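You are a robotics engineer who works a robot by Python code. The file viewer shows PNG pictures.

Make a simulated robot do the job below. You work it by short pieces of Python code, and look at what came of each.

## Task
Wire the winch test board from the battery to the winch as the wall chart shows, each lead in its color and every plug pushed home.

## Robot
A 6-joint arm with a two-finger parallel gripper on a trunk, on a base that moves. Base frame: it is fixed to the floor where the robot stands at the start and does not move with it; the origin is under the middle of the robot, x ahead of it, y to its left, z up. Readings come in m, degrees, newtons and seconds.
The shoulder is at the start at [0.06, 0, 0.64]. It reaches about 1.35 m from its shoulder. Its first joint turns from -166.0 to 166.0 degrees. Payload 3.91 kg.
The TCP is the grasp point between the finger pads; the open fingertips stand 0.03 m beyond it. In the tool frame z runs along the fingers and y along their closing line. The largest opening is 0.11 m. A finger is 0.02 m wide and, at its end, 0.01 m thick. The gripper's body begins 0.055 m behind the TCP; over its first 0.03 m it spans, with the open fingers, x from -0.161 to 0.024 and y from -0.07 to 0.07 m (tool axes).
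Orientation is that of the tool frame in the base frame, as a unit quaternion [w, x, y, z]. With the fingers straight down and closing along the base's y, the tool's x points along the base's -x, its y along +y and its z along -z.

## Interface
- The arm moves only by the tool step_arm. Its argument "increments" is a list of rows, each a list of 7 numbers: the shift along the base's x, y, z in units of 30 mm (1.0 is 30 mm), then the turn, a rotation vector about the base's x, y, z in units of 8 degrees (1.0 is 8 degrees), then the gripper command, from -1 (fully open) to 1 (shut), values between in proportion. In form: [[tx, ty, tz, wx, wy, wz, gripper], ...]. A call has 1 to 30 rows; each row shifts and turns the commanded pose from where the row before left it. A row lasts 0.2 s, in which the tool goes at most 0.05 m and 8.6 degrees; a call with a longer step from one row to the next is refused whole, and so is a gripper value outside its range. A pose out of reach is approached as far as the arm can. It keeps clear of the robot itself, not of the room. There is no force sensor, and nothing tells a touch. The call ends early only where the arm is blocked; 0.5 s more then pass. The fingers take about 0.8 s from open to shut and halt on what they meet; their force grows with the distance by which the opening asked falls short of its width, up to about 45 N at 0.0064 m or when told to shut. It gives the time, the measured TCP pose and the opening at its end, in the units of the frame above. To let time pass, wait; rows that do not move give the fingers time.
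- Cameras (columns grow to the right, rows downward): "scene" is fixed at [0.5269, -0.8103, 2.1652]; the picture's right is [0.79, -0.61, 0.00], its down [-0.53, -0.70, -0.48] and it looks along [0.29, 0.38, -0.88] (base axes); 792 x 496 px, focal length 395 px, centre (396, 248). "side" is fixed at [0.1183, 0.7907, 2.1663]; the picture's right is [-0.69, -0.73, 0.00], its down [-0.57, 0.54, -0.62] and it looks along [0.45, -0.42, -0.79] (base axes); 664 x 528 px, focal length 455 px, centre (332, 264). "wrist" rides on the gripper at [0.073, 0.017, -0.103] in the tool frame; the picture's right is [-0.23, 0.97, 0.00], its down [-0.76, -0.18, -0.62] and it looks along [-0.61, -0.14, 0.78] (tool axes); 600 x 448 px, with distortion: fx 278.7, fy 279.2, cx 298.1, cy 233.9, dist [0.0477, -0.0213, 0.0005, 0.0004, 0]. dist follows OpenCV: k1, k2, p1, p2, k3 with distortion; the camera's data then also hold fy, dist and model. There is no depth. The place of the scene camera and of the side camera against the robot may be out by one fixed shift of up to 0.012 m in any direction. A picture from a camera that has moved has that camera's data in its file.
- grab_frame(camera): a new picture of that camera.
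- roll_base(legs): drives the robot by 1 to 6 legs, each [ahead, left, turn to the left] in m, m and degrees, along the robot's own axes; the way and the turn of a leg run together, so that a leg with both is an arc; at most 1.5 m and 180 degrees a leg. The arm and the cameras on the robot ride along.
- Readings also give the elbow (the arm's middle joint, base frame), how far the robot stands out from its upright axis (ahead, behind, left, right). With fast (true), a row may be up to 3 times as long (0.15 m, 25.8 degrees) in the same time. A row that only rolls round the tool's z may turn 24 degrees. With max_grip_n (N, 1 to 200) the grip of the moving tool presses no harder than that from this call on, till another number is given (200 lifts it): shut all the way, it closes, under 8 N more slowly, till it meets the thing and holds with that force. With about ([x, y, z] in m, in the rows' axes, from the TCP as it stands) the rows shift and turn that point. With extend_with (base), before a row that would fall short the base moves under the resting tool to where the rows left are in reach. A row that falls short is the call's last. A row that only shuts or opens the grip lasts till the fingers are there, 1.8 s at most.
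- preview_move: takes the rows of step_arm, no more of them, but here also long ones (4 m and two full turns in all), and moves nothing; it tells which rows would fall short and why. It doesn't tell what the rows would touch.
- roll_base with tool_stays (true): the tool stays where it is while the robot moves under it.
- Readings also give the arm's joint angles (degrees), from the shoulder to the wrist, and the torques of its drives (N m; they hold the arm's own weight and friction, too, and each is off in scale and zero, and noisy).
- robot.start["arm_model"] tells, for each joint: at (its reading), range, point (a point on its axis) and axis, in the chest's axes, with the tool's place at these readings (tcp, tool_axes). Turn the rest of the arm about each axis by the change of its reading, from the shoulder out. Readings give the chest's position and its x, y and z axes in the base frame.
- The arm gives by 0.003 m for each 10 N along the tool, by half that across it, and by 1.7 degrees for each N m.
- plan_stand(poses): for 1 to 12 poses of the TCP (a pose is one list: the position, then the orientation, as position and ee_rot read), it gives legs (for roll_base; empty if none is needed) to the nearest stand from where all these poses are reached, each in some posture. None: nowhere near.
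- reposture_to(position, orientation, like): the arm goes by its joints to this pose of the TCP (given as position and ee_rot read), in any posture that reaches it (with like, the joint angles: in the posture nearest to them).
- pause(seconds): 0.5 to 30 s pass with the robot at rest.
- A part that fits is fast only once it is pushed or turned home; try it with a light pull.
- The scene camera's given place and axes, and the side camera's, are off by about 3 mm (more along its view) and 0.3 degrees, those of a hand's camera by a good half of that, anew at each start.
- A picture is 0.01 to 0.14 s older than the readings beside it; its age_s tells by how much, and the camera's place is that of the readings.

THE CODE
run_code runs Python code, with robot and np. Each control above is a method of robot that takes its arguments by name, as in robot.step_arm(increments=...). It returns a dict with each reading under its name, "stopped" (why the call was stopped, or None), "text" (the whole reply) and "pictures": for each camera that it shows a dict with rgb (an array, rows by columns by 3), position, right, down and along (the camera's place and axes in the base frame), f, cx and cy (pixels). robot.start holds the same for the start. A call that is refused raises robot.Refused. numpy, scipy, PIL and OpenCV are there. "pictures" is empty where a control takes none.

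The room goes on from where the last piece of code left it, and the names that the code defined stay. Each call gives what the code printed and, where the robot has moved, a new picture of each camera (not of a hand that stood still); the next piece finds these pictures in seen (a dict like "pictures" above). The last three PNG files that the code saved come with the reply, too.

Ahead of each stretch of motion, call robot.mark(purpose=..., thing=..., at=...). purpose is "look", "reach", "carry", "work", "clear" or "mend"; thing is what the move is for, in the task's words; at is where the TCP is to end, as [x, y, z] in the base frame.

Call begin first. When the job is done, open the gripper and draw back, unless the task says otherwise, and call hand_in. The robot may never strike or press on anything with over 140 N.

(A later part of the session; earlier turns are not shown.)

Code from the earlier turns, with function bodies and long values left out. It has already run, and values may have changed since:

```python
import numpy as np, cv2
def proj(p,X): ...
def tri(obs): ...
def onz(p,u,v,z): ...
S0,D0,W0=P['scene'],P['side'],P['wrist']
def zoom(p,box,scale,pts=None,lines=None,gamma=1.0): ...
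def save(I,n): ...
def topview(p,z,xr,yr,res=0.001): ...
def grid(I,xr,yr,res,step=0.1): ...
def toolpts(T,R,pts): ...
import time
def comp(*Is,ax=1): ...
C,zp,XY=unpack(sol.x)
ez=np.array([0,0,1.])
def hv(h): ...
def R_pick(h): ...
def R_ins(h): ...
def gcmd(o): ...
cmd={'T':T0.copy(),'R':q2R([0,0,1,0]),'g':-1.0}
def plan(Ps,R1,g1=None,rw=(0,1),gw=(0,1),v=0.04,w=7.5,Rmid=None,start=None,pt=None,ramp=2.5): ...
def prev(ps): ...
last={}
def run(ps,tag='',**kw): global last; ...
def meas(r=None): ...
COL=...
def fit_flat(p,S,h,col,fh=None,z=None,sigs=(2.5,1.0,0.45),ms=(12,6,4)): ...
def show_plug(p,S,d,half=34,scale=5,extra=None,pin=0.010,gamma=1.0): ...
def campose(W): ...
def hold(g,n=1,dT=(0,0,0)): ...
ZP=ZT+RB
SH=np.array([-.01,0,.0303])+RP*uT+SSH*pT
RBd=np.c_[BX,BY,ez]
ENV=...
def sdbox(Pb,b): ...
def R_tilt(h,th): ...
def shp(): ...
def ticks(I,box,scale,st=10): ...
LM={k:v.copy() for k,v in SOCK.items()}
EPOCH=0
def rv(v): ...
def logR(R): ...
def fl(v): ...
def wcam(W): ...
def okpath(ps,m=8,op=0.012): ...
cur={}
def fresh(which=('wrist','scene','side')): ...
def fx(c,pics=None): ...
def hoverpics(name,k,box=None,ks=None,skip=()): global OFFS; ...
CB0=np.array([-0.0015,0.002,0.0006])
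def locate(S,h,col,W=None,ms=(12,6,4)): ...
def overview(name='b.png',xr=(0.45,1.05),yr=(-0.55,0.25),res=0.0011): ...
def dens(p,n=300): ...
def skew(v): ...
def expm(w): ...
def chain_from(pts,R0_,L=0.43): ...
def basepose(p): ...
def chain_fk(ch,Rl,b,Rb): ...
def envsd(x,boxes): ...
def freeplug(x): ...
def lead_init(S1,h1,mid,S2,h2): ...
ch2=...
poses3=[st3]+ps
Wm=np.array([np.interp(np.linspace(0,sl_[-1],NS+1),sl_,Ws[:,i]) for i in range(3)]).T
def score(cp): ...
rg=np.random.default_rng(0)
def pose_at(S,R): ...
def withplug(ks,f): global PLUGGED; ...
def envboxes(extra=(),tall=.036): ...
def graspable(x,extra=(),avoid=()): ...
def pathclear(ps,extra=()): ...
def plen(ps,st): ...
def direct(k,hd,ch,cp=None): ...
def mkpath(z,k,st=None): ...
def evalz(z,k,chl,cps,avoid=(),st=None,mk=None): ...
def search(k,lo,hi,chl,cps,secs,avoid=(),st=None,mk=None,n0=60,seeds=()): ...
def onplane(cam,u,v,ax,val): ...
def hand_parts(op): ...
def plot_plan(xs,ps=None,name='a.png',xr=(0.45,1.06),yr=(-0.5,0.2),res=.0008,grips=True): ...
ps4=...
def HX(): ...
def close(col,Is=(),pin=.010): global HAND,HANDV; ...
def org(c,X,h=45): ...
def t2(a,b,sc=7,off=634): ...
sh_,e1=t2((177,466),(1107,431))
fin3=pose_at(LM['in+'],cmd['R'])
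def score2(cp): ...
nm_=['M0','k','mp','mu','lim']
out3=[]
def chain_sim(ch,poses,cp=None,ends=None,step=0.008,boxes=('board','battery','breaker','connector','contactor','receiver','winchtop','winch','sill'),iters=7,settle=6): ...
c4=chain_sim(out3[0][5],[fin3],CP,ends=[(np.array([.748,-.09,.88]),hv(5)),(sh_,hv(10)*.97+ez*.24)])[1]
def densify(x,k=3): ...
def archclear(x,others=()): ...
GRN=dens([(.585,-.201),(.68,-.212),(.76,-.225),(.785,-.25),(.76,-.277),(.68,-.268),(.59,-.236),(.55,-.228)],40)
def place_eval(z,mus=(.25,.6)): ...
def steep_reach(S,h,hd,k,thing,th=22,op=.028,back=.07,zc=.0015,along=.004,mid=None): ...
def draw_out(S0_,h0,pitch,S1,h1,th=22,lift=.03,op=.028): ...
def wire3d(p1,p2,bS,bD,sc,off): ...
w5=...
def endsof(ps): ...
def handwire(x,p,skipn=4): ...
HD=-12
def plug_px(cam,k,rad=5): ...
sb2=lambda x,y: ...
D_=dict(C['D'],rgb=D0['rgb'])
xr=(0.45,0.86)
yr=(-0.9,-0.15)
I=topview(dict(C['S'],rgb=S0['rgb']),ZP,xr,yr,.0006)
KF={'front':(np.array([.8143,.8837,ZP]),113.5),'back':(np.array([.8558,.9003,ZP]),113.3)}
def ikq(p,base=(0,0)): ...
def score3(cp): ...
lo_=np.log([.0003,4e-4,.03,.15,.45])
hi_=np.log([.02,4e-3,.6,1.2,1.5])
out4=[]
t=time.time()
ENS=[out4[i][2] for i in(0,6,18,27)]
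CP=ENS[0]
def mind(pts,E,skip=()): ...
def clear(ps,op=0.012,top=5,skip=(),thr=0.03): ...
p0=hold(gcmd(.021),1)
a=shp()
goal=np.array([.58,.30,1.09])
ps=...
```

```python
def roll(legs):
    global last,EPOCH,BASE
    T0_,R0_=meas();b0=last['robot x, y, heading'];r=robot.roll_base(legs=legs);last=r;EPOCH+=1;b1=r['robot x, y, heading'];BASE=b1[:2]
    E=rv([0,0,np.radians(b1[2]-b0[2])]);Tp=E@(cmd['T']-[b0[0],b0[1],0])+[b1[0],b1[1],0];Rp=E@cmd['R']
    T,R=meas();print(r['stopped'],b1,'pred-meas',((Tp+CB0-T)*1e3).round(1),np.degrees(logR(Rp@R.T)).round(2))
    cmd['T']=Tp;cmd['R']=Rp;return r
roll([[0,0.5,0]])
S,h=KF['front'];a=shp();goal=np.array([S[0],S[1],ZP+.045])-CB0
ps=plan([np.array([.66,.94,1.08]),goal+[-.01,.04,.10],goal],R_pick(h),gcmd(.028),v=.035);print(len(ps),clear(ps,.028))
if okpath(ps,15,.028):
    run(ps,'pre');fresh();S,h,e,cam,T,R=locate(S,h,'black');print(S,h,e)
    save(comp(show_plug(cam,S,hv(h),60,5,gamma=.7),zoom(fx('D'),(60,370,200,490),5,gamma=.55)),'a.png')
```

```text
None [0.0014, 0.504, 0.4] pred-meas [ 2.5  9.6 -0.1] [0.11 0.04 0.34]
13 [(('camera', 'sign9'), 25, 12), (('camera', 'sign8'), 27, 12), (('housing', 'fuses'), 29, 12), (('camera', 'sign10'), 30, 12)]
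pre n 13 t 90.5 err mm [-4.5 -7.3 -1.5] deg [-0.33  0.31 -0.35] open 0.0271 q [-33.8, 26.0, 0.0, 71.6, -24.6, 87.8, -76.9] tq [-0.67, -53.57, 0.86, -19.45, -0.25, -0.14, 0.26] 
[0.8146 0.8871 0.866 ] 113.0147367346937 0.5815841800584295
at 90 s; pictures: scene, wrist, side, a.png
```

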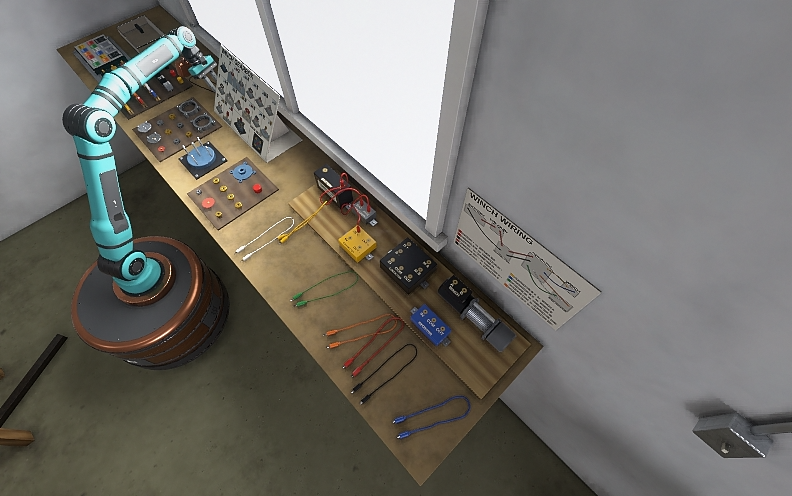

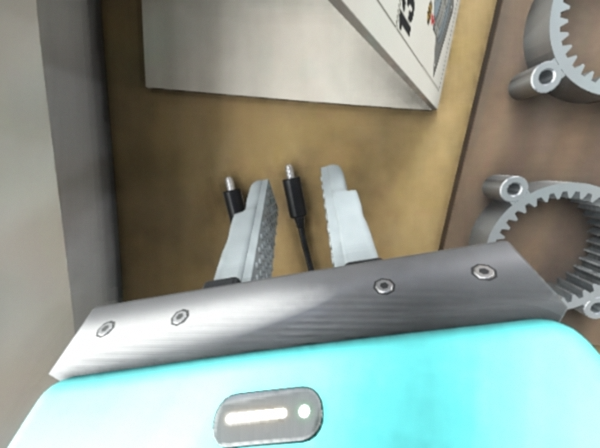

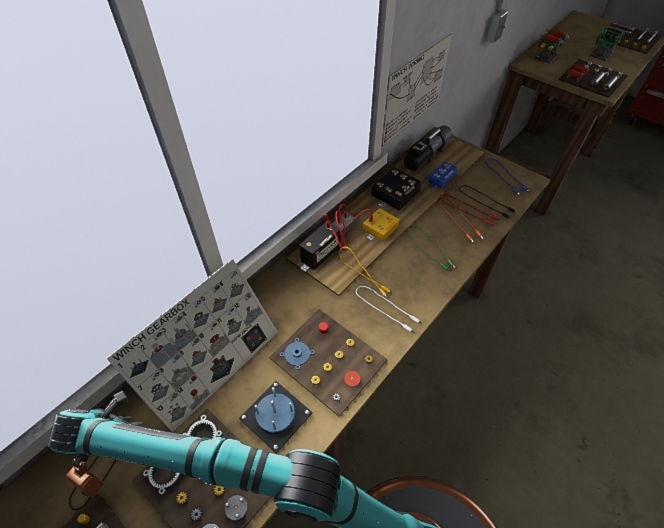

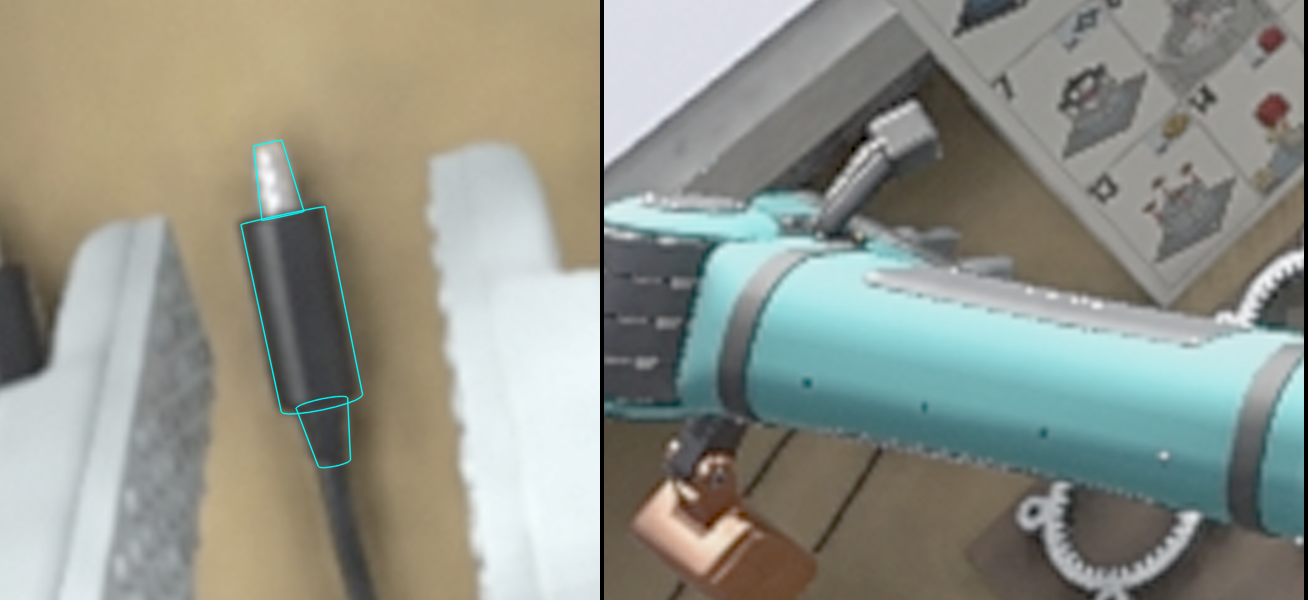

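```python
cmd['T']=cmd['T']+[-.0028,-.0094,0];cmd['R']=rv([0,0,np.radians(-.35)])@cmd['R']
def cmap(p,px,col):
    v=p['rgb'][px[:,1],px[:,0]].astype(float)
    if COL[col] is None: return -(v[:,0]-v[:,2])+0.6*np.maximum(v[:,2]-135,0)*-1
    b=np.array([215,188,138.]);b/=np.linalg.norm(b);f=np.array(COL[col],float);w=f-(f@b)*b
    return v@w/np.linalg.norm(w)
def pick(S,h,col,over=0.0028,ms=(12,6,4),fit=True,tol=(2.0,4.5),pin=.010,ds=.0016,emax=.65):
    if fit: S,h,e,cam,T,R=locate(S,h,col,ms=ms)
    else: e=0;cam,T,R=wcam(cur['wrist'])
    print('plug',S,round(h,1),round(e,2));I0=show_plug(cam,S,hv(h),36,4,pin=pin)
    d=S+ds*hv(h)-(T+R@SH);goal=shp()+d;goal[2]=S[2]-over
    if e>emax or np.linalg.norm(d[:2])>.03: save(I0,'a.png');print('no fit');return False
    ps=plan([goal+[0,0,.025],goal+[0,0,.012],goal],R_pick(h),v=0.018,rw=(0,.5),ramp=2);print(clear(ps[-1:],last['opening'],3))
    r=run(ps,'down');fresh(['wrist']);W=cur['wrist']
    S2,h2,e,cam,T,R=locate(S,h,col,W,ms=(8,5,4));off=(S2-(T+R@SH))*1e3;o=np.array([off@-hv(h),off@np.cross(ez,hv(h))])
    print('at bottom: along',o[0].round(1),'side',o[1].round(1),'dh',round(h2-h,1),'e',round(e,2),'corner z',(T+R@[-.01,0,.0303])[2].round(4))
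    I1=show_plug(cam,S2,hv(h2),44,4,[T+R@SH],pin=pin)
    if r['stopped'] or abs(o[0]-.9)>tol[0] or abs(o[1])>tol[1] or abs(h2-h)>10: save(comp(I0,I1),'a.png');print('not closing');return False
    return close(col,[I0,I1],pin)
print(locate(S,h,'black')[:3])
pick(S,h,'black',over=.0015)
```

```text
(array([0.8149, 0.8864, 0.866 ]), np.float64(112.58898891012721), 0.34897786095082256)
plug [0.8149 0.8864 0.866 ] 112.6 0.35
[(('fingers', 'table'), -1, 0), (('housing', 'fuses'), 9, 0), (('housing', 'fusetray'), 10, 0)]
down n 5 t 91.8 err mm [-1.8  2.1  0.8] deg [ 0.11 -0.07 -0.01] open 0.0267 q [-34.4, 27.4, 0.0, 74.0, -24.5, 84.3, -74.1] tq [0.0, -51.57, 0.63, -17.38, 0.02, 0.24, 0.3] 
at bottom: along 2.0 side -0.6 dh -1.7 e 0.42 corner z 0.8598
close n 1 t 92.4 err mm [-4.3  2.4  1.3] deg [0.09 0.11 0.02] open 0.0112 q [-34.4, 27.4, 0.0, 74.1, -24.5, 84.4, -74.2] tq [-0.05, -50.04, 0.96, -17.89, -0.08, -0.23, 0.28] 
in hand [ 2.29 -0.47] 156.4
at 92 s; pictures: scene, wrist, side, a.png
```

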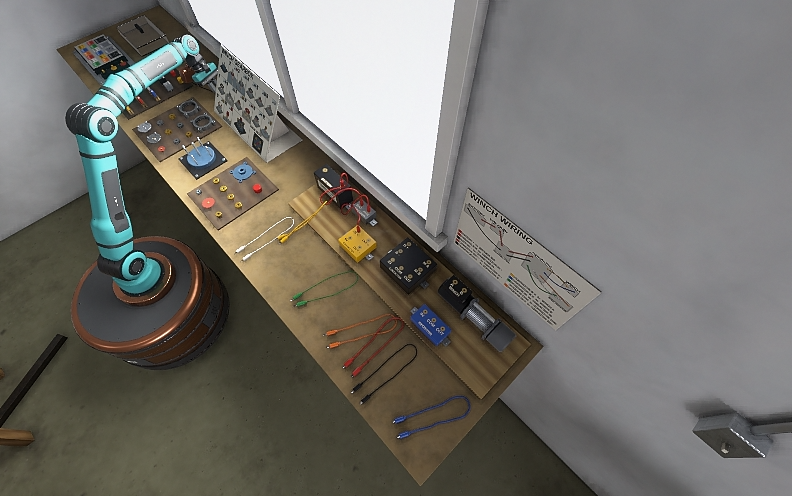

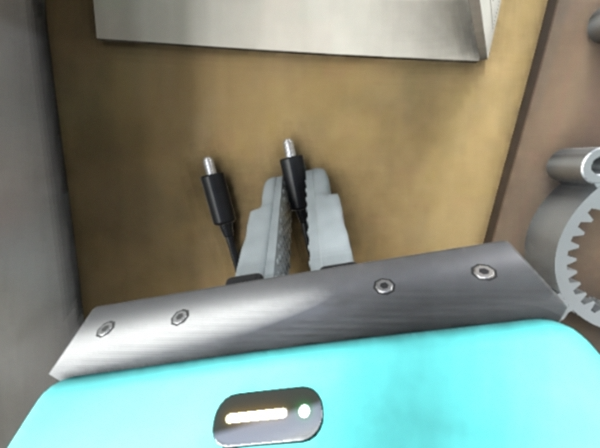

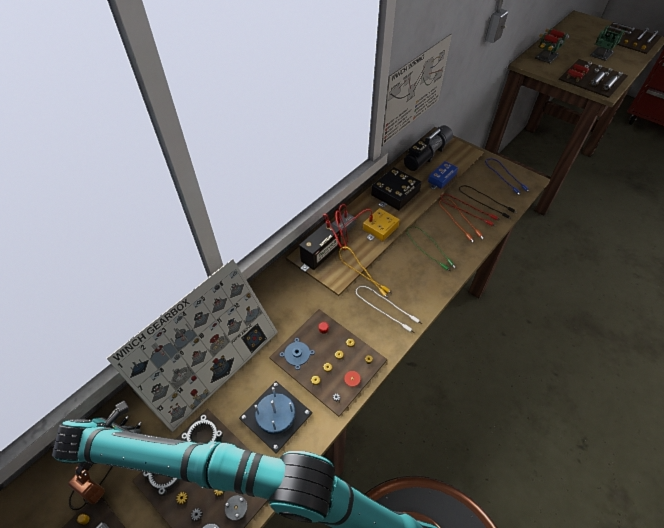

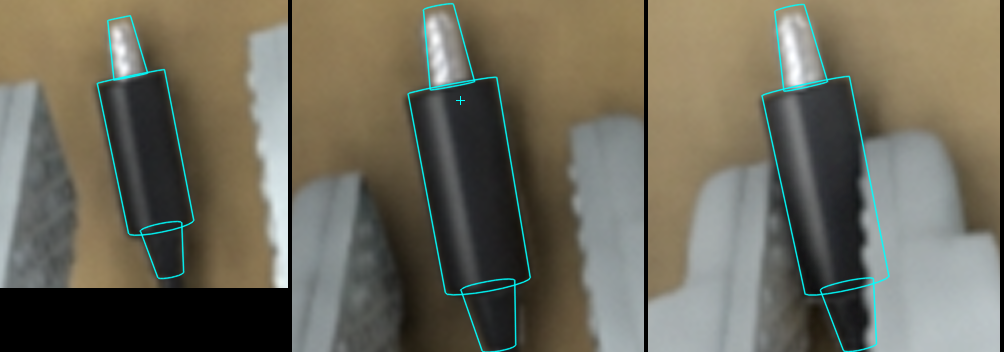

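```python
chK=lead_init(np.array([.8149,.8864,ZP]),112.6,[(.765,.99),(.738,1.05),(.727,1.088),(.746,1.112),(.772,1.098),(.803,1.03)],np.array([.8562,.903,ZP]),113.3)
stK=dict(cmd,T=cmd['T']+[0,0,.002])
def wireclear(hist,names):
    E={k:ENV[k] for k in names};return min(mind(densify(x),E) for x in hist[::2])
sg_=['sign%d'%i for i in range(13)];a=shp()
for nm,cps,R1,Rm in[('A',[a+[0,.03,.12],a+[0,.06,.42],np.array([.70,.92,1.40]),np.array([.55,.80,1.36])],R_tilt(30,45),R_tilt(100,20)),
  ('B',[a+[0,.05,.12],a+[0.02,.05,.50],np.array([.74,.92,1.42]),np.array([.55,.80,1.36])],R_tilt(40,50),R_tilt(110,30)),
  ('C',[a+[0,.05,.15],a+[0.02,.0,.55],np.array([.72,.88,1.45]),np.array([.52,.75,1.38])],R_tilt(30,50),R_tilt(105,35))]:
    ps=plan(cps,R1,Rmid=Rm,rw=(.05,1),v=.035);print(nm,len(ps),clear(ps[1:],top=3),prev(ps))
    for cp in ENS[:3:2]:
        x,c,hist=chain_sim(chK,[stK]+ps,cp,boxes=('sill','wall','fusetray'))
        print('  ',[(n[0],round(wireclear(hist,n)*1e3)) for n in(sg_,['fuses'],['tray2'],['gearbox'])],'cap',round(min(np.linalg.norm(densify(h_)-[.692,1.097,.875],axis=1).min() for h_ in hist)*1e3),freeplug(x),x[:,0].max().round(3))
```

```text
L 0.423
A 26 [(('housing', 'fuses'), 13, 0), (('fingers', 'table'), 25, 0)] would fall short: row 11, 12 (row 11: joint 5 at its end (1 is at the shoulder); short by 0.009 m and 1.0 degrees; another posture of the arm reaches the last pose; with extend_with the robot looks for a place from which the rows are in reach)
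   [('sign0', 40), ('fuses', 17), ('tray2', 40), ('gearbox', 40)] cap 41 (array([0.657, 0.834, 1.048]), 88, 85) 0.658
   [('sign0', 40), ('fuses', 16), ('tray2', 40), ('gearbox', 40)] cap 40 (array([0.653, 0.839, 1.039]), 97, 85) 0.653
B 27 [(('housing', 'fuses'), 12, 0), (('fingers', 'table'), 24, 0)] would fall short: row 10, 11, 12, 13 (row 10: joint 5 at its end (1 is at the shoulder); short by 0.023 m and 4.0 degrees; another posture of the arm reaches the last pose; with extend_with the robot looks for a place from which the rows are in reach)
   [('sign0', 40), ('fuses', 17), ('tray2', 40), ('gearbox', 40)] cap 40 (array([0.65 , 0.845, 1.057]), 90, 85) 0.65
   [('sign0', 40), ('fuses', 17), ('tray2', 40), ('gearbox', 40)] cap 39 (array([0.646, 0.849, 1.047]), 100, 85) 0.646
C 29 [(('housing', 'fuses'), 12, 0), (('fingers', 'table'), 25, 0)] would fall short: row 10, 11, 12, 13, 14 (row 10: joint 5 at its end (1 is at the shoulder); short by 0.011 m and 2.0 degrees; another posture of the arm reaches the last pose; with extend_with the robot looks for a place from which the rows are in reach)
   [('sign0', 40), ('fuses', 17), ('tray2', 40), ('gearbox', 40)] cap 41 (array([0.625, 0.779, 1.077]), 81, 85) 0.63
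   [('sign0', 40), ('fuses', 15), ('tray2', 40), ('gearbox', 40)] cap 40 (array([0.622, 0.784, 1.067]), 91, 85) 0.622
at 92 s; pictures: scene, wrist, side
```

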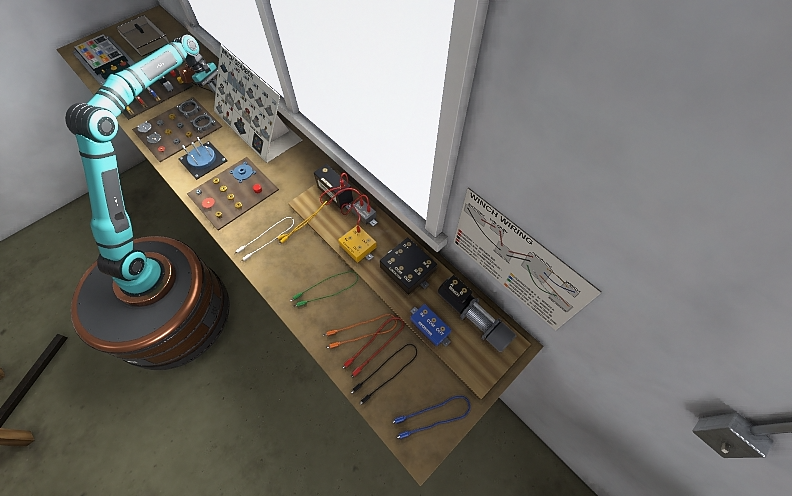

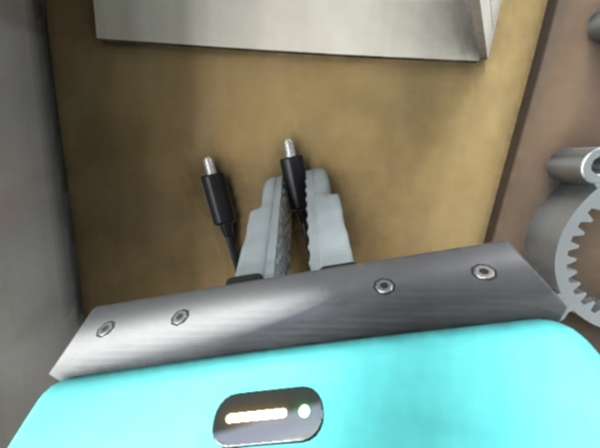

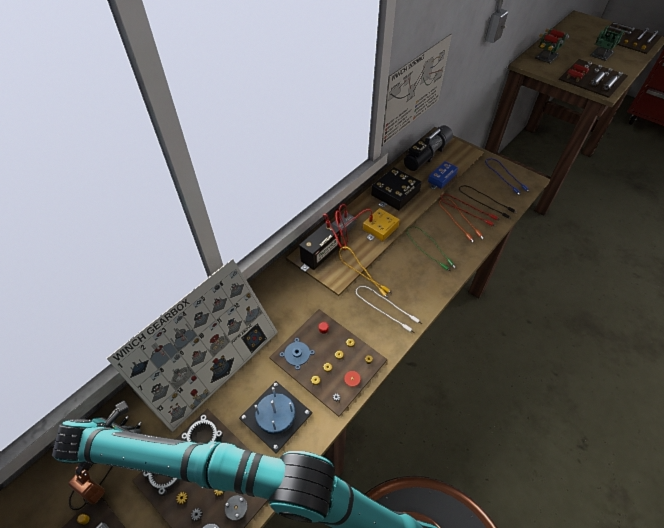

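```python
ps=plan([a+[0,.04,.12],a+[0,.05,.42],np.array([.70,.88,1.41]),np.array([.53,.68,1.38])],R_tilt(25,50),Rmid=R_tilt(90,35),rw=(.03,.8),v=.035);print(len(ps),clear(ps[1:],top=3),prev(ps))
x,cK,hist=chain_sim(chK,[stK]+ps,CP,boxes=('sill','wall','fusetray'))
print([(n[0],round(wireclear(hist,n)*1e3)) for n in(sg_,['fuses'],['tray2'],['gearbox'])],freeplug(x));psK=ps
if okpath(ps):
    robot.mark(purpose='carry',thing='black lead to the test board',at=fl(LM['in-']-R_ins(20)@SH))
    run(ps,'lift');fresh()
    save(comp(zoom(fx('S'),(60,0,280,200),3.2,None,[x],.7),zoom(fx('D'),(60,250,330,528),2.5,None,[x],.55)),'a.png')
```

```text
29 [(('housing', 'fuses'), 12, 0), (('fingers', 'table'), 24, 0)] every row is in reach
[('sign0', 40), ('fuses', 17), ('tray2', 40), ('gearbox', 40)] (array([0.637, 0.702, 1.076]), 76, 85)
lift n 29 t 99.4 err mm [-2.3  2.3  1.8] deg [0.06 0.3  0.18] open 0.0113 q [-18.9, -15.7, 0.0, 74.2, 4.9, 71.8, -5.4] tq [-1.19, -7.42, 0.95, -16.84, 0.18, -1.43, 0.38]
at 101 s; pictures: scene, wrist, side, a.png
```

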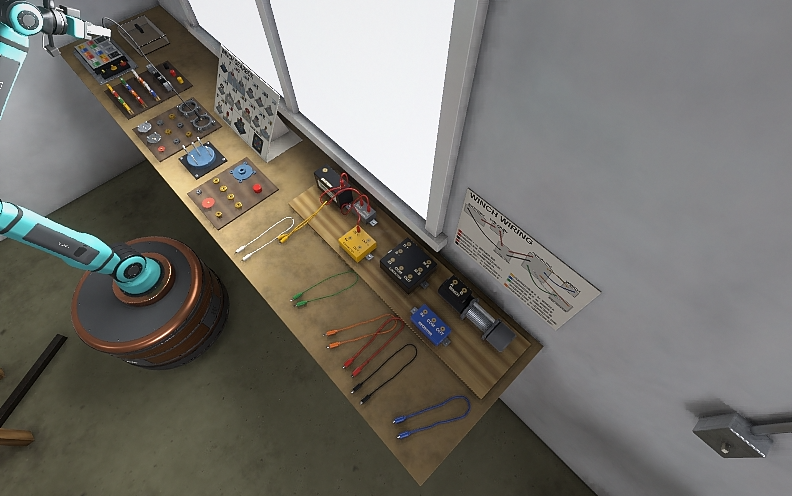

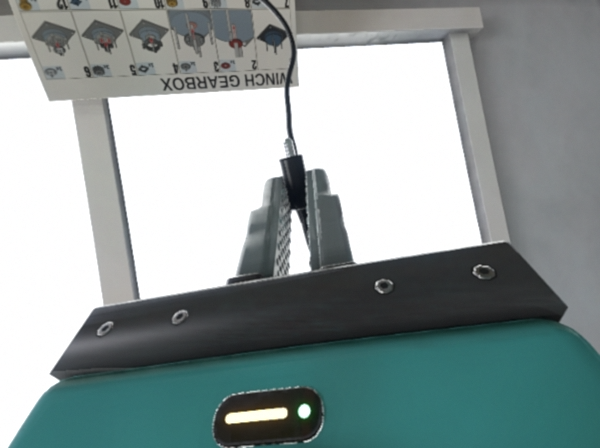

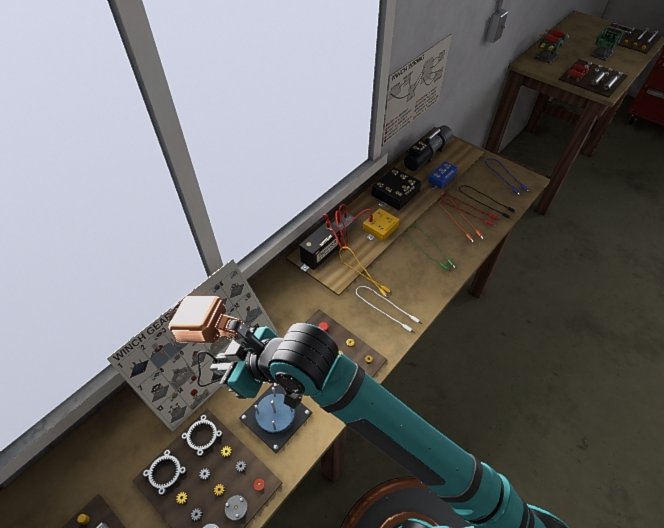

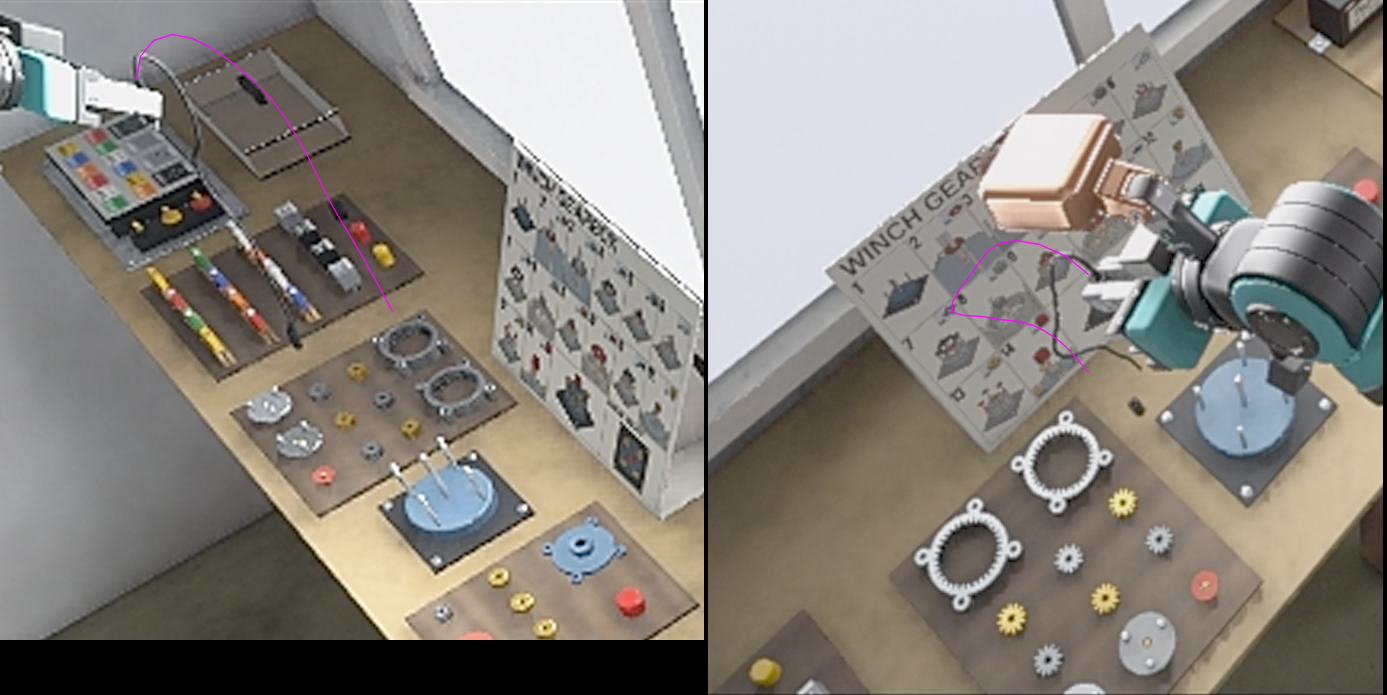

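```python
bS=(90,5,175,120);bD=(185,335,260,425)
A=ticks(zoom(fx('S'),bS,8,gamma=.7),bS,8);B=ticks(zoom(fx('D'),bD,8,gamma=.6),bD,8);save(comp(A,B),'a.png')
print(tri([(C['S'],60+296/3.2,341/3.2),(C['D'],60+(1135-708)/2.5,250+407/2.5)]))
```

```text
(array([0.5407, 0.6877, 1.1115]), [19.9, 19.9])
at 101 s; pictures: a.png
```

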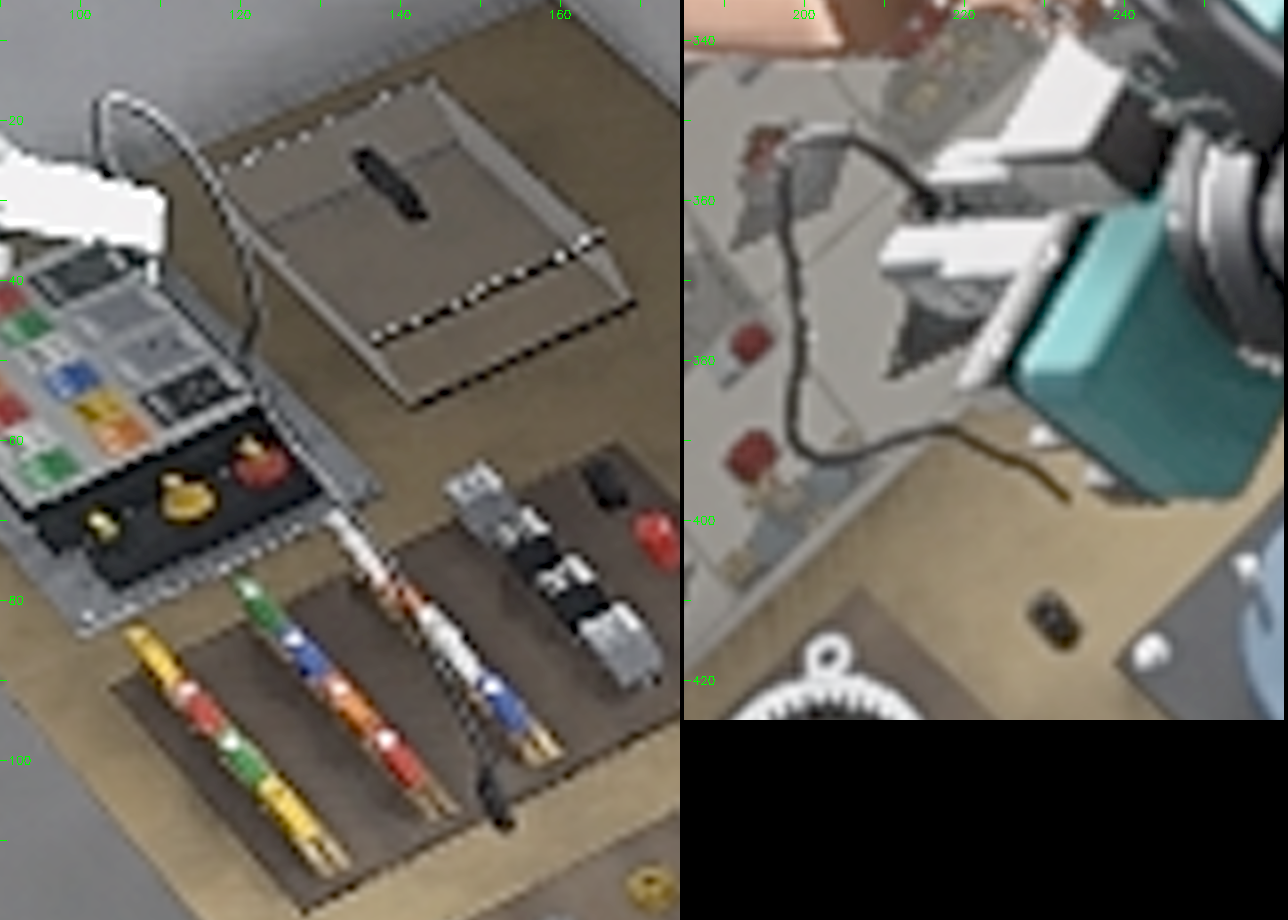

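```python
tl=[]
for i in range(3):
    r1=robot.grab_frame(camera='scene');r2=robot.grab_frame(camera='side');cur['scene']=r1['pictures']['scene'];cur['side']=r2['pictures']['side'];print(r1.get('time_s'),r2.get('time_s'))
    tl.append(comp(zoom(fx('S'),(90,0,210,130),3.6,None,[x],.7),zoom(fx('D'),(165,330,285,430),3.6,None,[x],.6),ax=0))
save(comp(*tl),'a.png')
```

```text
None None
None None
None None
at 107 s; pictures: a.png
```

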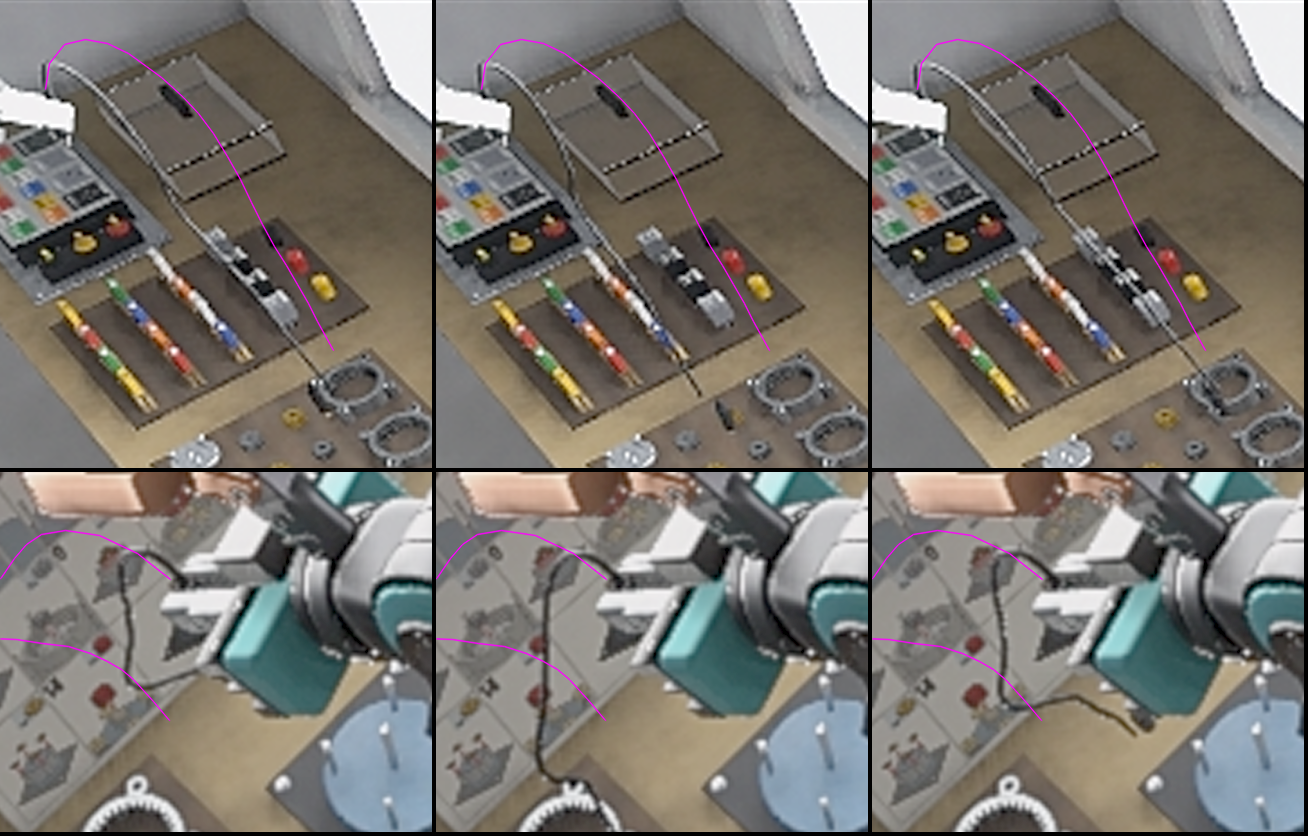

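```python
ps=plan([shp()+[-.02,-.02,.065]],cmd['R'],v=.015,ramp=3)
if okpath(ps):
    run(ps,'raise');Tb=cmd['T'].copy()
    hd0=last['robot x, y, heading'][2];r=roll([[0,-0.70,0]]);fresh()
    Tc,Rc=campose(cur['wrist']);Tr,Rr=meas();print((Tc-Tr)*1e3,np.degrees(logR(Rc@Rr.T)))
    cmd['T']=(Tc+Tr)/2-CB0;cmd['T'][2]=Tb[2];w=logR(rv(logR(Rr@Rc.T)/2)@Rc@cmd['R'].T);cmd['R']=rv([0,0,w[2]])@cmd['R'];print(shp())
```

```text
raise n 8 t 113.9 err mm [-2.1  3.6  1.8] deg [0.06 0.3  0.18] open 0.0113 q [-16.6, -13.2, 0.0, 63.6, 6.5, 80.0, -6.4] tq [-1.29, -7.18, 1.33, -14.8, 0.2, -1.51, 0.34] 
None [-0.0029, -0.2067, -0.1] pred-meas [-5.4 -6.1  0.1] [-0.05 -0.24 -0.15]
[ 0.2189 -0.6153  2.1987] [-0.0761 -0.0482 -0.0854]
[ 0.5125 -0.0492  1.445 ]
at 120 s; pictures: scene, wrist, side
```

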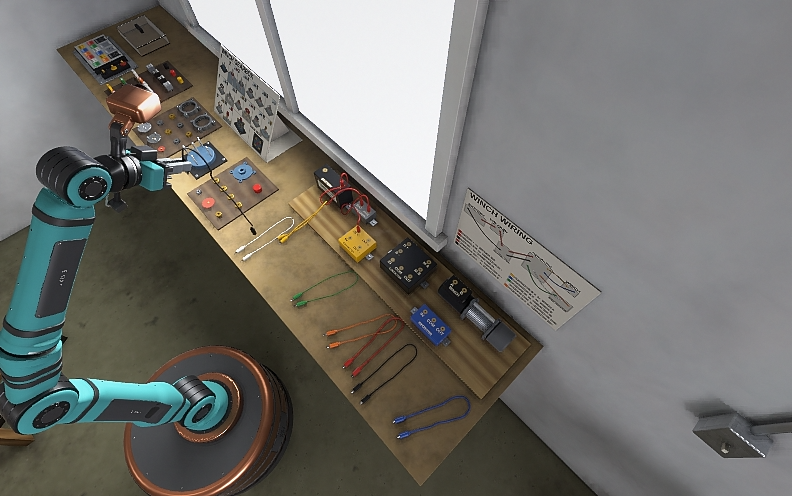

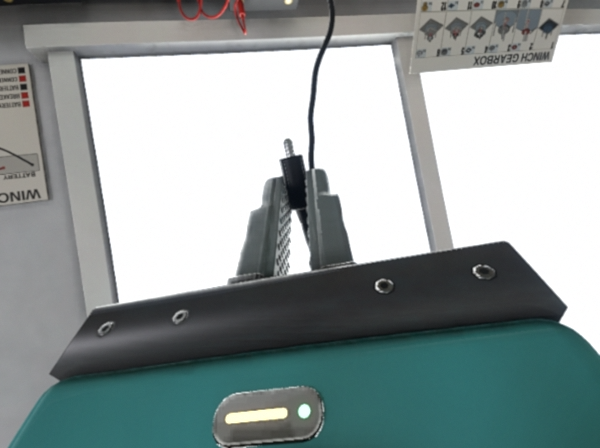

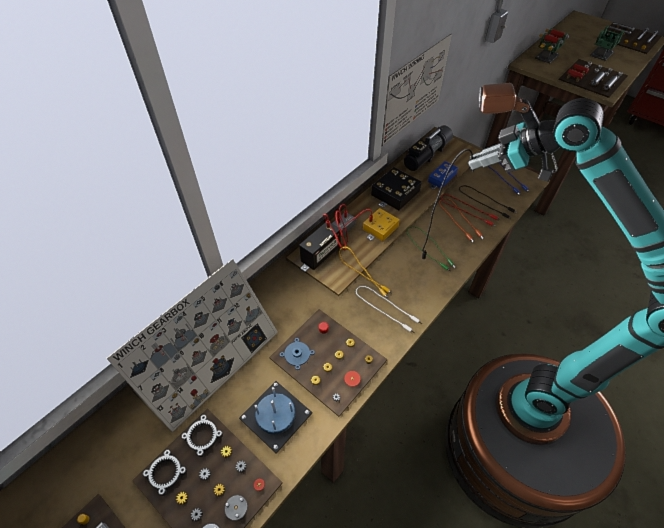

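```python
bS=(175,135,275,250);bD=(405,135,505,275);As=[];Bs=[]
for i in range(8):
    fresh(['scene','side']);As.append(cur['scene']['rgb'].astype(float));Bs.append(cur['side']['rgb'].astype(float))
A=ticks(zoom(dict(C['S'],rgb=np.min(As,0).astype(np.uint8)),bS,6,gamma=.7),bS,6);B=ticks(zoom(dict(C['D'],rgb=np.min(Bs,0).astype(np.uint8)),bD,6,gamma=.6),bD,6);save(comp(A,B),'a.png')
```

```text
at 121 s; pictures: a.png
```

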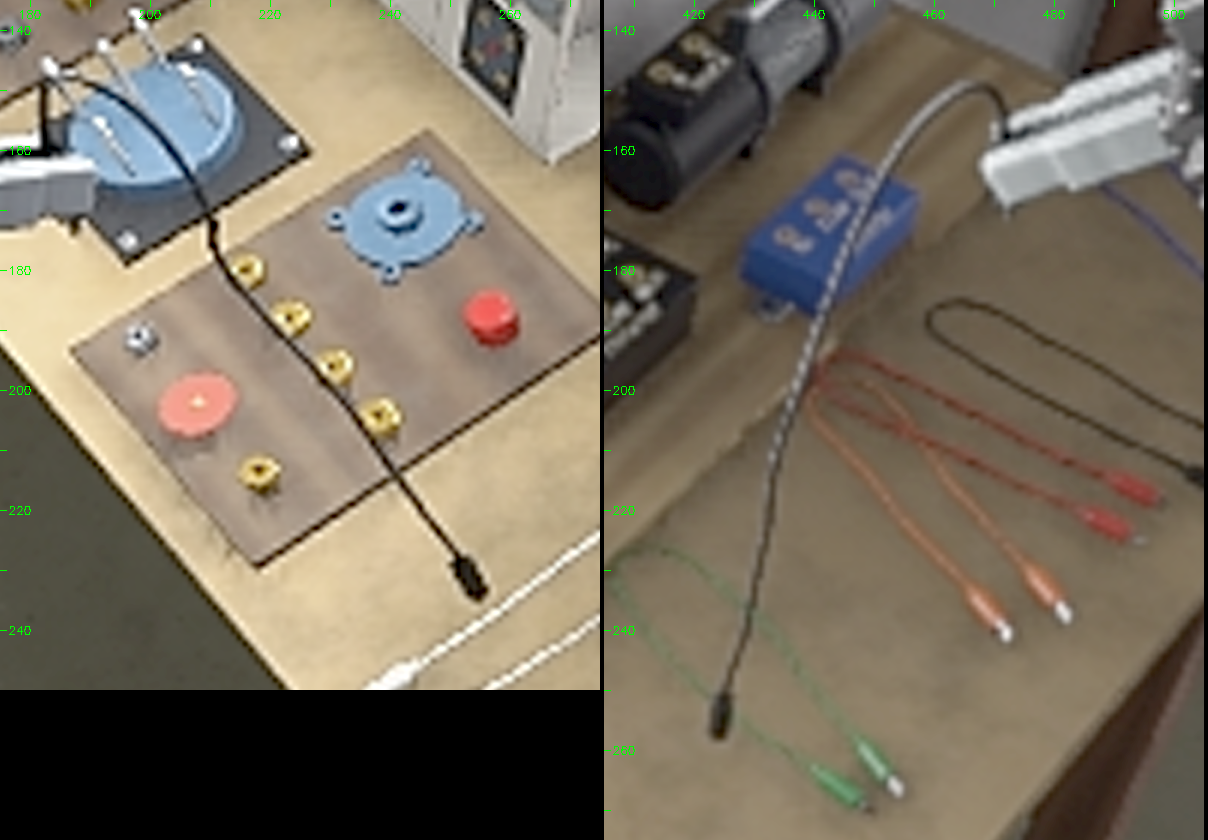

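```python
wK=wire3d([(44,115),(45,85),(55,72),(85,80),(130,110),(175,155),(205,200),(215,225),(213,245),(230,280),(290,345),(360,425),(410,495),(460,555)],[(1003,125),(998,100),(980,86),(945,100),(900,150),(855,230),(820,330),(790,410),(772,470),(760,560),(742,640),(725,692)],bS,bD,6,604)
print(wK[::2].round(3),basepose(cmd)[0])
stH=dict(cmd);offH=stH['T']-psK[-1]['T']
def scoreK(cp):
    x,c,_=chain_sim(cK,[stH],cp,boxes=('sill',),iters=6,settle=40);return np.sqrt(((x[:-1]-wK)**2).sum(1).mean()),x,c
lo_=np.log([.0002,1e-4,.05,.3,.45]);hi_=np.log([.002,4e-3,3,1.0,2.5])
oK=[];t=time.time()
while time.time()-t<30:
    z=rg.uniform(lo_,hi_) if len(oK)<60 else np.clip(sorted(oK,key=lambda o:o[0])[rg.integers(8)][1]+rg.normal(0,.09,5)*(hi_-lo_),lo_,hi_)
    cp=dict(zip(nm_,np.exp(z)),al=1);e,x,c=scoreK(cp);oK.append((e,z,cp,x,c))
oK.sort(key=lambda o:o[0])
for e,z,cp,x,c in oK[:24:4]: print(round(e,4),{k:round(float(v),4) for k,v in cp.items()},freeplug(x))
oJ=[];t=time.time()
while time.time()-t<110:
    z=rg.uniform(lo_,hi_) if len(oJ)<60 else np.clip(sorted(oJ,key=lambda o:o[0])[rg.integers(8)][1]+rg.normal(0,.09,5)*(hi_-lo_),lo_,hi_)
    cp=dict(zip(nm_,np.exp(z)),al=1);e,x,c=scoreK(cp);s3,es,_,_=score3(cp);oJ.append((e+s3,z,cp,(e,*es)))
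oJ.sort(key=lambda o:o[0])
for e,z,cp,es in oJ[:16:4]: print(np.round(es,3),{k:round(float(v),4) for k,v in cp.items()})
```

```text
len 0.426
[[ 0.523 -0.042  1.484]
 [ 0.547 -0.031  1.472]
 [ 0.554 -0.015  1.435]
 [ 0.557 -0.012  1.393]
 [ 0.554  0.001  1.353]
 [ 0.549  0.016  1.314]
 [ 0.554  0.005  1.274]
 [ 0.561 -0.012  1.236]
 [ 0.563 -0.021  1.194]
 [ 0.566 -0.025  1.152]
 [ 0.569 -0.027  1.109]] [ 0.5195 -0.0433  1.4804]
0.0117 {'M0': 0.0008, 'k': 0.0004, 'mp': 0.1261, 'mu': 0.3655, 'lim': 1.0143, 'al': 1.0} (array([ 0.572, -0.031,  1.068]), -4, 89)
0.0119 {'M0': 0.0008, 'k': 0.0004, 'mp': 0.1392, 'mu': 0.3316, 'lim': 1.058, 'al': 1.0} (array([ 0.573, -0.031,  1.068]), 9, 89)
0.0121 {'M0': 0.0007, 'k': 0.0004, 'mp': 0.1208, 'mu': 0.3, 'lim': 1.0191, 'al': 1.0} (array([ 0.57 , -0.03 ,  1.066]), -6, 89)
0.0123 {'M0': 0.0008, 'k': 0.0004, 'mp': 0.1596, 'mu': 0.4543, 'lim': 0.9297, 'al': 1.0} (array([ 0.574, -0.028,  1.071]), -8, 89)
0.0124 {'M0': 0.0009, 'k': 0.0004, 'mp': 0.089, 'mu': 0.4528, 'lim': 0.9818, 'al': 1.0} (array([ 0.571, -0.033,  1.069]), -17, 88)
0.0126 {'M0': 0.0011, 'k': 0.0005, 'mp': 0.158, 'mu': 0.4443, 'lim': 1.0028, 'al': 1.0} (array([ 0.574, -0.03 ,  1.071]), -16, 89)
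[0.041 0.02  0.057 0.025] {'M0': 0.0015, 'k': 0.0014, 'mp': 0.3239, 'mu': 0.3, 'lim': 0.8945, 'al': 1.0}
[0.056 0.012 0.042 0.024] {'M0': 0.0014, 'k': 0.0014, 'mp': 0.2012, 'mu': 0.417, 'lim': 0.8068, 'al': 1.0}
[0.059 0.013 0.044 0.022] {'M0': 0.0012, 'k': 0.0014, 'mp': 0.2924, 'mu': 0.3, 'lim': 0.6141, 'al': 1.0}
[0.037 0.036 0.055 0.02 ] {'M0': 0.0016, 'k': 0.0014, 'mp': 0.4789, 'mu': 0.3245, 'lim': 0.7415, 'al': 1.0}
at 121 s; pictures: none, as the robot has not moved
```

```python
BASE=(-0.003,-0.207)
def reach_ok(p):
    q=ikq(p,BASE);return q is not None and q[1]<=111
def sockclear(x,k):
    w=densify(x[3:]);d=w-LM[k];m=(d[:,2]>-.004)&(d[:,2]<.03)
    return min(.04,np.linalg.norm(d[m,:2],axis=1).min()) if m.any() else .04
def quality(x,k,avoid):
    S_,h_,_=freeplug(x);g=min(graspable(x,[k],avoid),archclear(x)+.015,sockclear(x,k)-.002,.03)
    if not reach_ok(pose_at(np.array([S_[0],S_[1],ZP]),R_pick(h_))) or abs(h_)>150: g=min(g,0)
    return g
def evalz(z,k,chl,cps,avoid=(),st=None,mk=None):
    st=st or cmd;ps=(mk or mkpath)(z,k,st);pc=pathclear(ps[1::2]+ps[-1:]);fin=pose_at(LM[k],ps[-1]['R']);pc=min(pc,pathclear([fin])+.004)
    if pc<.010: return -0.1+pc,None,ps,pc
    if not all(reach_ok(p) for p in ps[1::2]): return -0.12,None,ps,0
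    xs=[];gs=[]
    for ch,cp in zip(chl,cps):
        xs.append(chain_sim(ch,[dict(st)]+ps+[fin],cp,step=.014,iters=5,settle=12)[0]);gs.append(quality(xs[-1],k,avoid))
        if gs[0]<-.005: break
    g=(np.mean(gs)+np.min(gs))/2;return g-.0003*len(ps),xs,ps,g
EK=[dict(oK[0][2],mu=.6),dict(oK[0][2],k=.0006,mp=.22,mu=.4),dict(oK[0][2],k=.0003,mp=.1,mu=.8)]
cKs=[chain_sim(oK[0][4],[stH],cp,settle=25)[1] for cp in EK]
YELW=np.r_[dens([(.635,.045),(.70,.035),(.78,.03),(.86,.02)],25),dens([(.635,.025),(.66,.03),(.70,.035)],8)];WHT=dens([(.49,.046),(.60,.052),(.69,.06),(.72,.09),(.69,.113),(.49,.09)],40)
AV=[YELW,WHT,GRN]
oA=search('in-',[.35,-.35,.9,.45,-.35,.9,-70,20,-45],[.85,.2,1.45,.9,.2,1.3,90,70,65],cKs,EK,70,AV,n0=70)
oB=search('bat-',[.35,-.35,.9,.45,-.35,.9,-70,20,-45],[.85,.2,1.45,.9,.3,1.3,90,70,65],cKs,EK,70,AV,n0=70)
I1=plot_plan(oA[0][2],oA[0][3],xr=(0.45,1.04),yr=(-0.35,0.22));I2=plot_plan(oB[0][2],oB[0][3],xr=(0.45,1.04),yr=(-0.3,0.27));save(comp(I1,I2),'a.png')
```

```text
in- 175
  0.023 0.03 22 [  0.42  -0.02   1.39   0.62  -0.19   0.9  -41.91  58.66 -34.44] [(array([ 0.571, -0.093,  0.866]), -29, -2), (array([ 0.592, -0.084,  0.866]), -35, -1), (array([ 0.565, -0.079,  0.867]), -37, -3)]
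  0.023 0.03 23 [  0.37   0.17   1.37   0.72  -0.28   0.92 -41.4   36.02 -45.  ] [(array([ 0.569, -0.043,  0.866]), -32, -2), (array([ 0.6  , -0.049,  0.866]), -43, -1), (array([ 0.558, -0.026,  0.867]), -35, -3)]
  0.023 0.03 23 [  0.4    0.08   1.36   0.65  -0.29   1.   -46.42  50.31 -45.  ] [(array([ 0.572, -0.085,  0.866]), -27, -2), (array([ 0.595, -0.079,  0.866]), -41, -1), (array([ 0.56 , -0.078,  0.867]), -29, -3)]
  0.023 0.03 23 [  0.37  -0.05   1.38   0.61  -0.24   1.02 -43.42  50.13 -45.  ] [(array([ 0.558, -0.134,  0.866]), -17, -2), (array([ 0.576, -0.121,  0.866]), -29, -1), (array([ 0.545, -0.123,  0.867]), -20, -3)]
bat- 188
  0.023 0.03 23 [  0.57  -0.23   1.24   0.76   0.2    1.02  26.56  38.07 -14.38] [(array([ 0.684, -0.044,  0.866]), 43, -1), (array([ 0.687, -0.031,  0.866]), 41, 0), (array([ 0.673, -0.041,  0.866]), 35, -1)]
  0.023 0.03 23 [  0.58  -0.2    1.19   0.7    0.22   1.05 -26.44  39.81 -20.11] [(array([ 0.671, -0.046,  0.866]), 33, -1), (array([ 0.671, -0.041,  0.866]), 31, 0), (array([ 0.666, -0.05 ,  0.866]), 30, -1)]
  0.023 0.03 23 [  0.69  -0.25   1.13   0.75   0.17   1.03  16.6   38.53 -15.23] [(array([ 0.691, -0.075,  0.866]), 46, -1), (array([ 0.692, -0.065,  0.866]), 47, 0), (array([ 0.681, -0.077,  0.866]), 37, -1)]
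  0.023 0.03 23 [  0.61  -0.23   1.17   0.68   0.27   1.07  -5.81  26.54 -13.88] [(array([ 0.68 , -0.041,  0.866]), 39, -1), (array([ 0.685, -0.037,  0.866]), 41, 0), (array([ 0.674, -0.04 ,  0.866]), 35, -1)]
at 121 s; pictures: a.png
```

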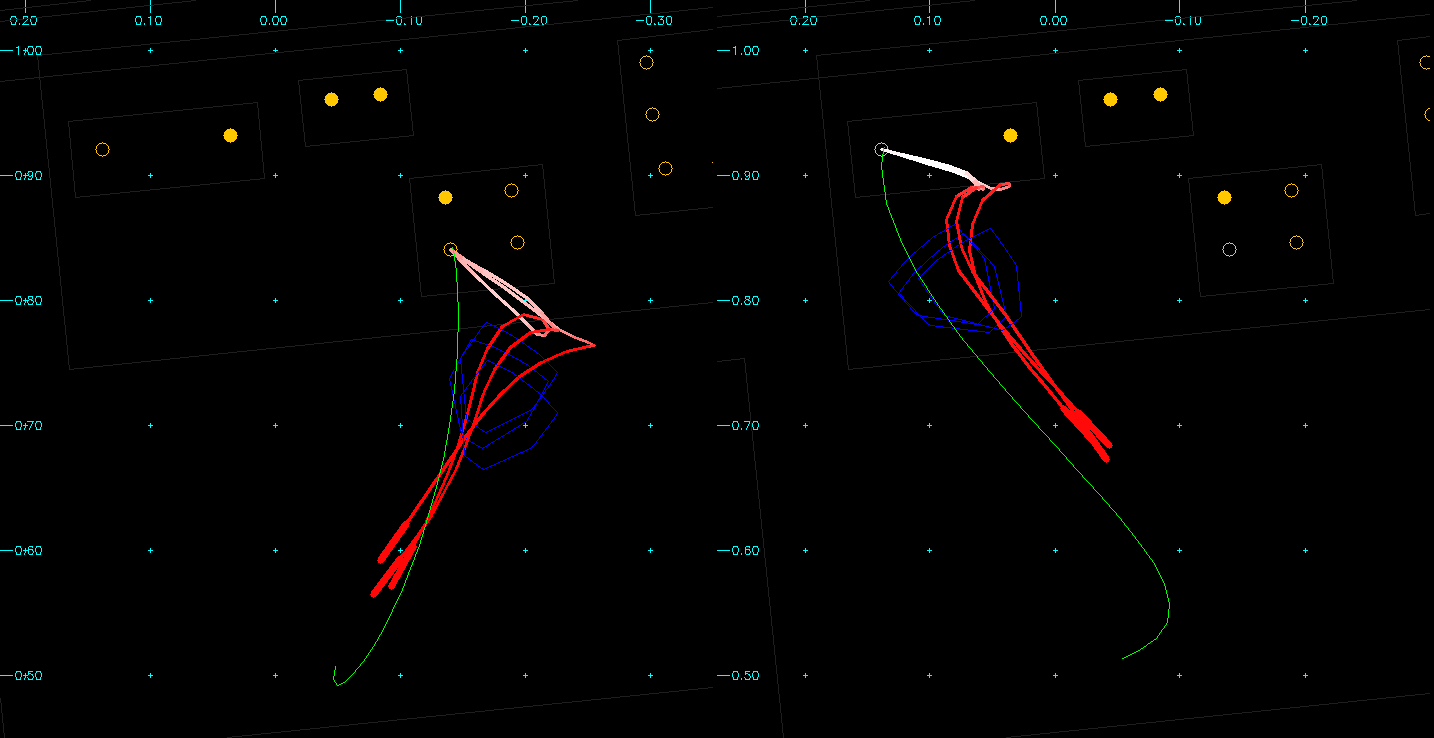

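```python
def tohover(ps,k,name,thing,xr=(0.48,1.02),yr=(-0.4,0.2),res=.001,**kw):
    global HD
    HD=np.degrees(np.arctan2(*ps[-1]['R'][1::-1,2]))
    if not okpath(ps): return False
    robot.mark(purpose='carry',thing=thing,at=fl(LM[k]-ps[-1]['R']@SH));run(ps,name);hoverpics(name,k,**kw)
    if xr: overview(xr=xr,yr=yr,res=res)
    return True
HANDV=155.2
psA=mkpath(oA[0][1],'in-');print(clear(psA))
tohover(psA,'in-','hover5','black lead plug to CONNECTOR IN-')
```

```text
[(('fingers', 'plug in+'), 23, 21)]
hover5 n 22 t 126.4 err mm [-1.1  0.8 -0.2] deg [ 0.13  0.11 -0.13] open 0.0113 q [-17.2, 6.2, 0.0, 106.7, -76.5, 46.6, 98.7] tq [-0.68, -33.26, 0.63, -19.86, -0.85, -0.05, 0.28] 
BA rms 0.68 mount [ 0.5 -0.2 -3.8 -1.3 -3.7 -1.4] cb [-0.9  0.9  0.7] ep [ 1.2  0.4 -0.6] bad []
offset [ -1.1   0.4 -22.3] +- [1.  0.9 0.3]
at 126 s; pictures: scene, wrist, side, a.png, b.png
```

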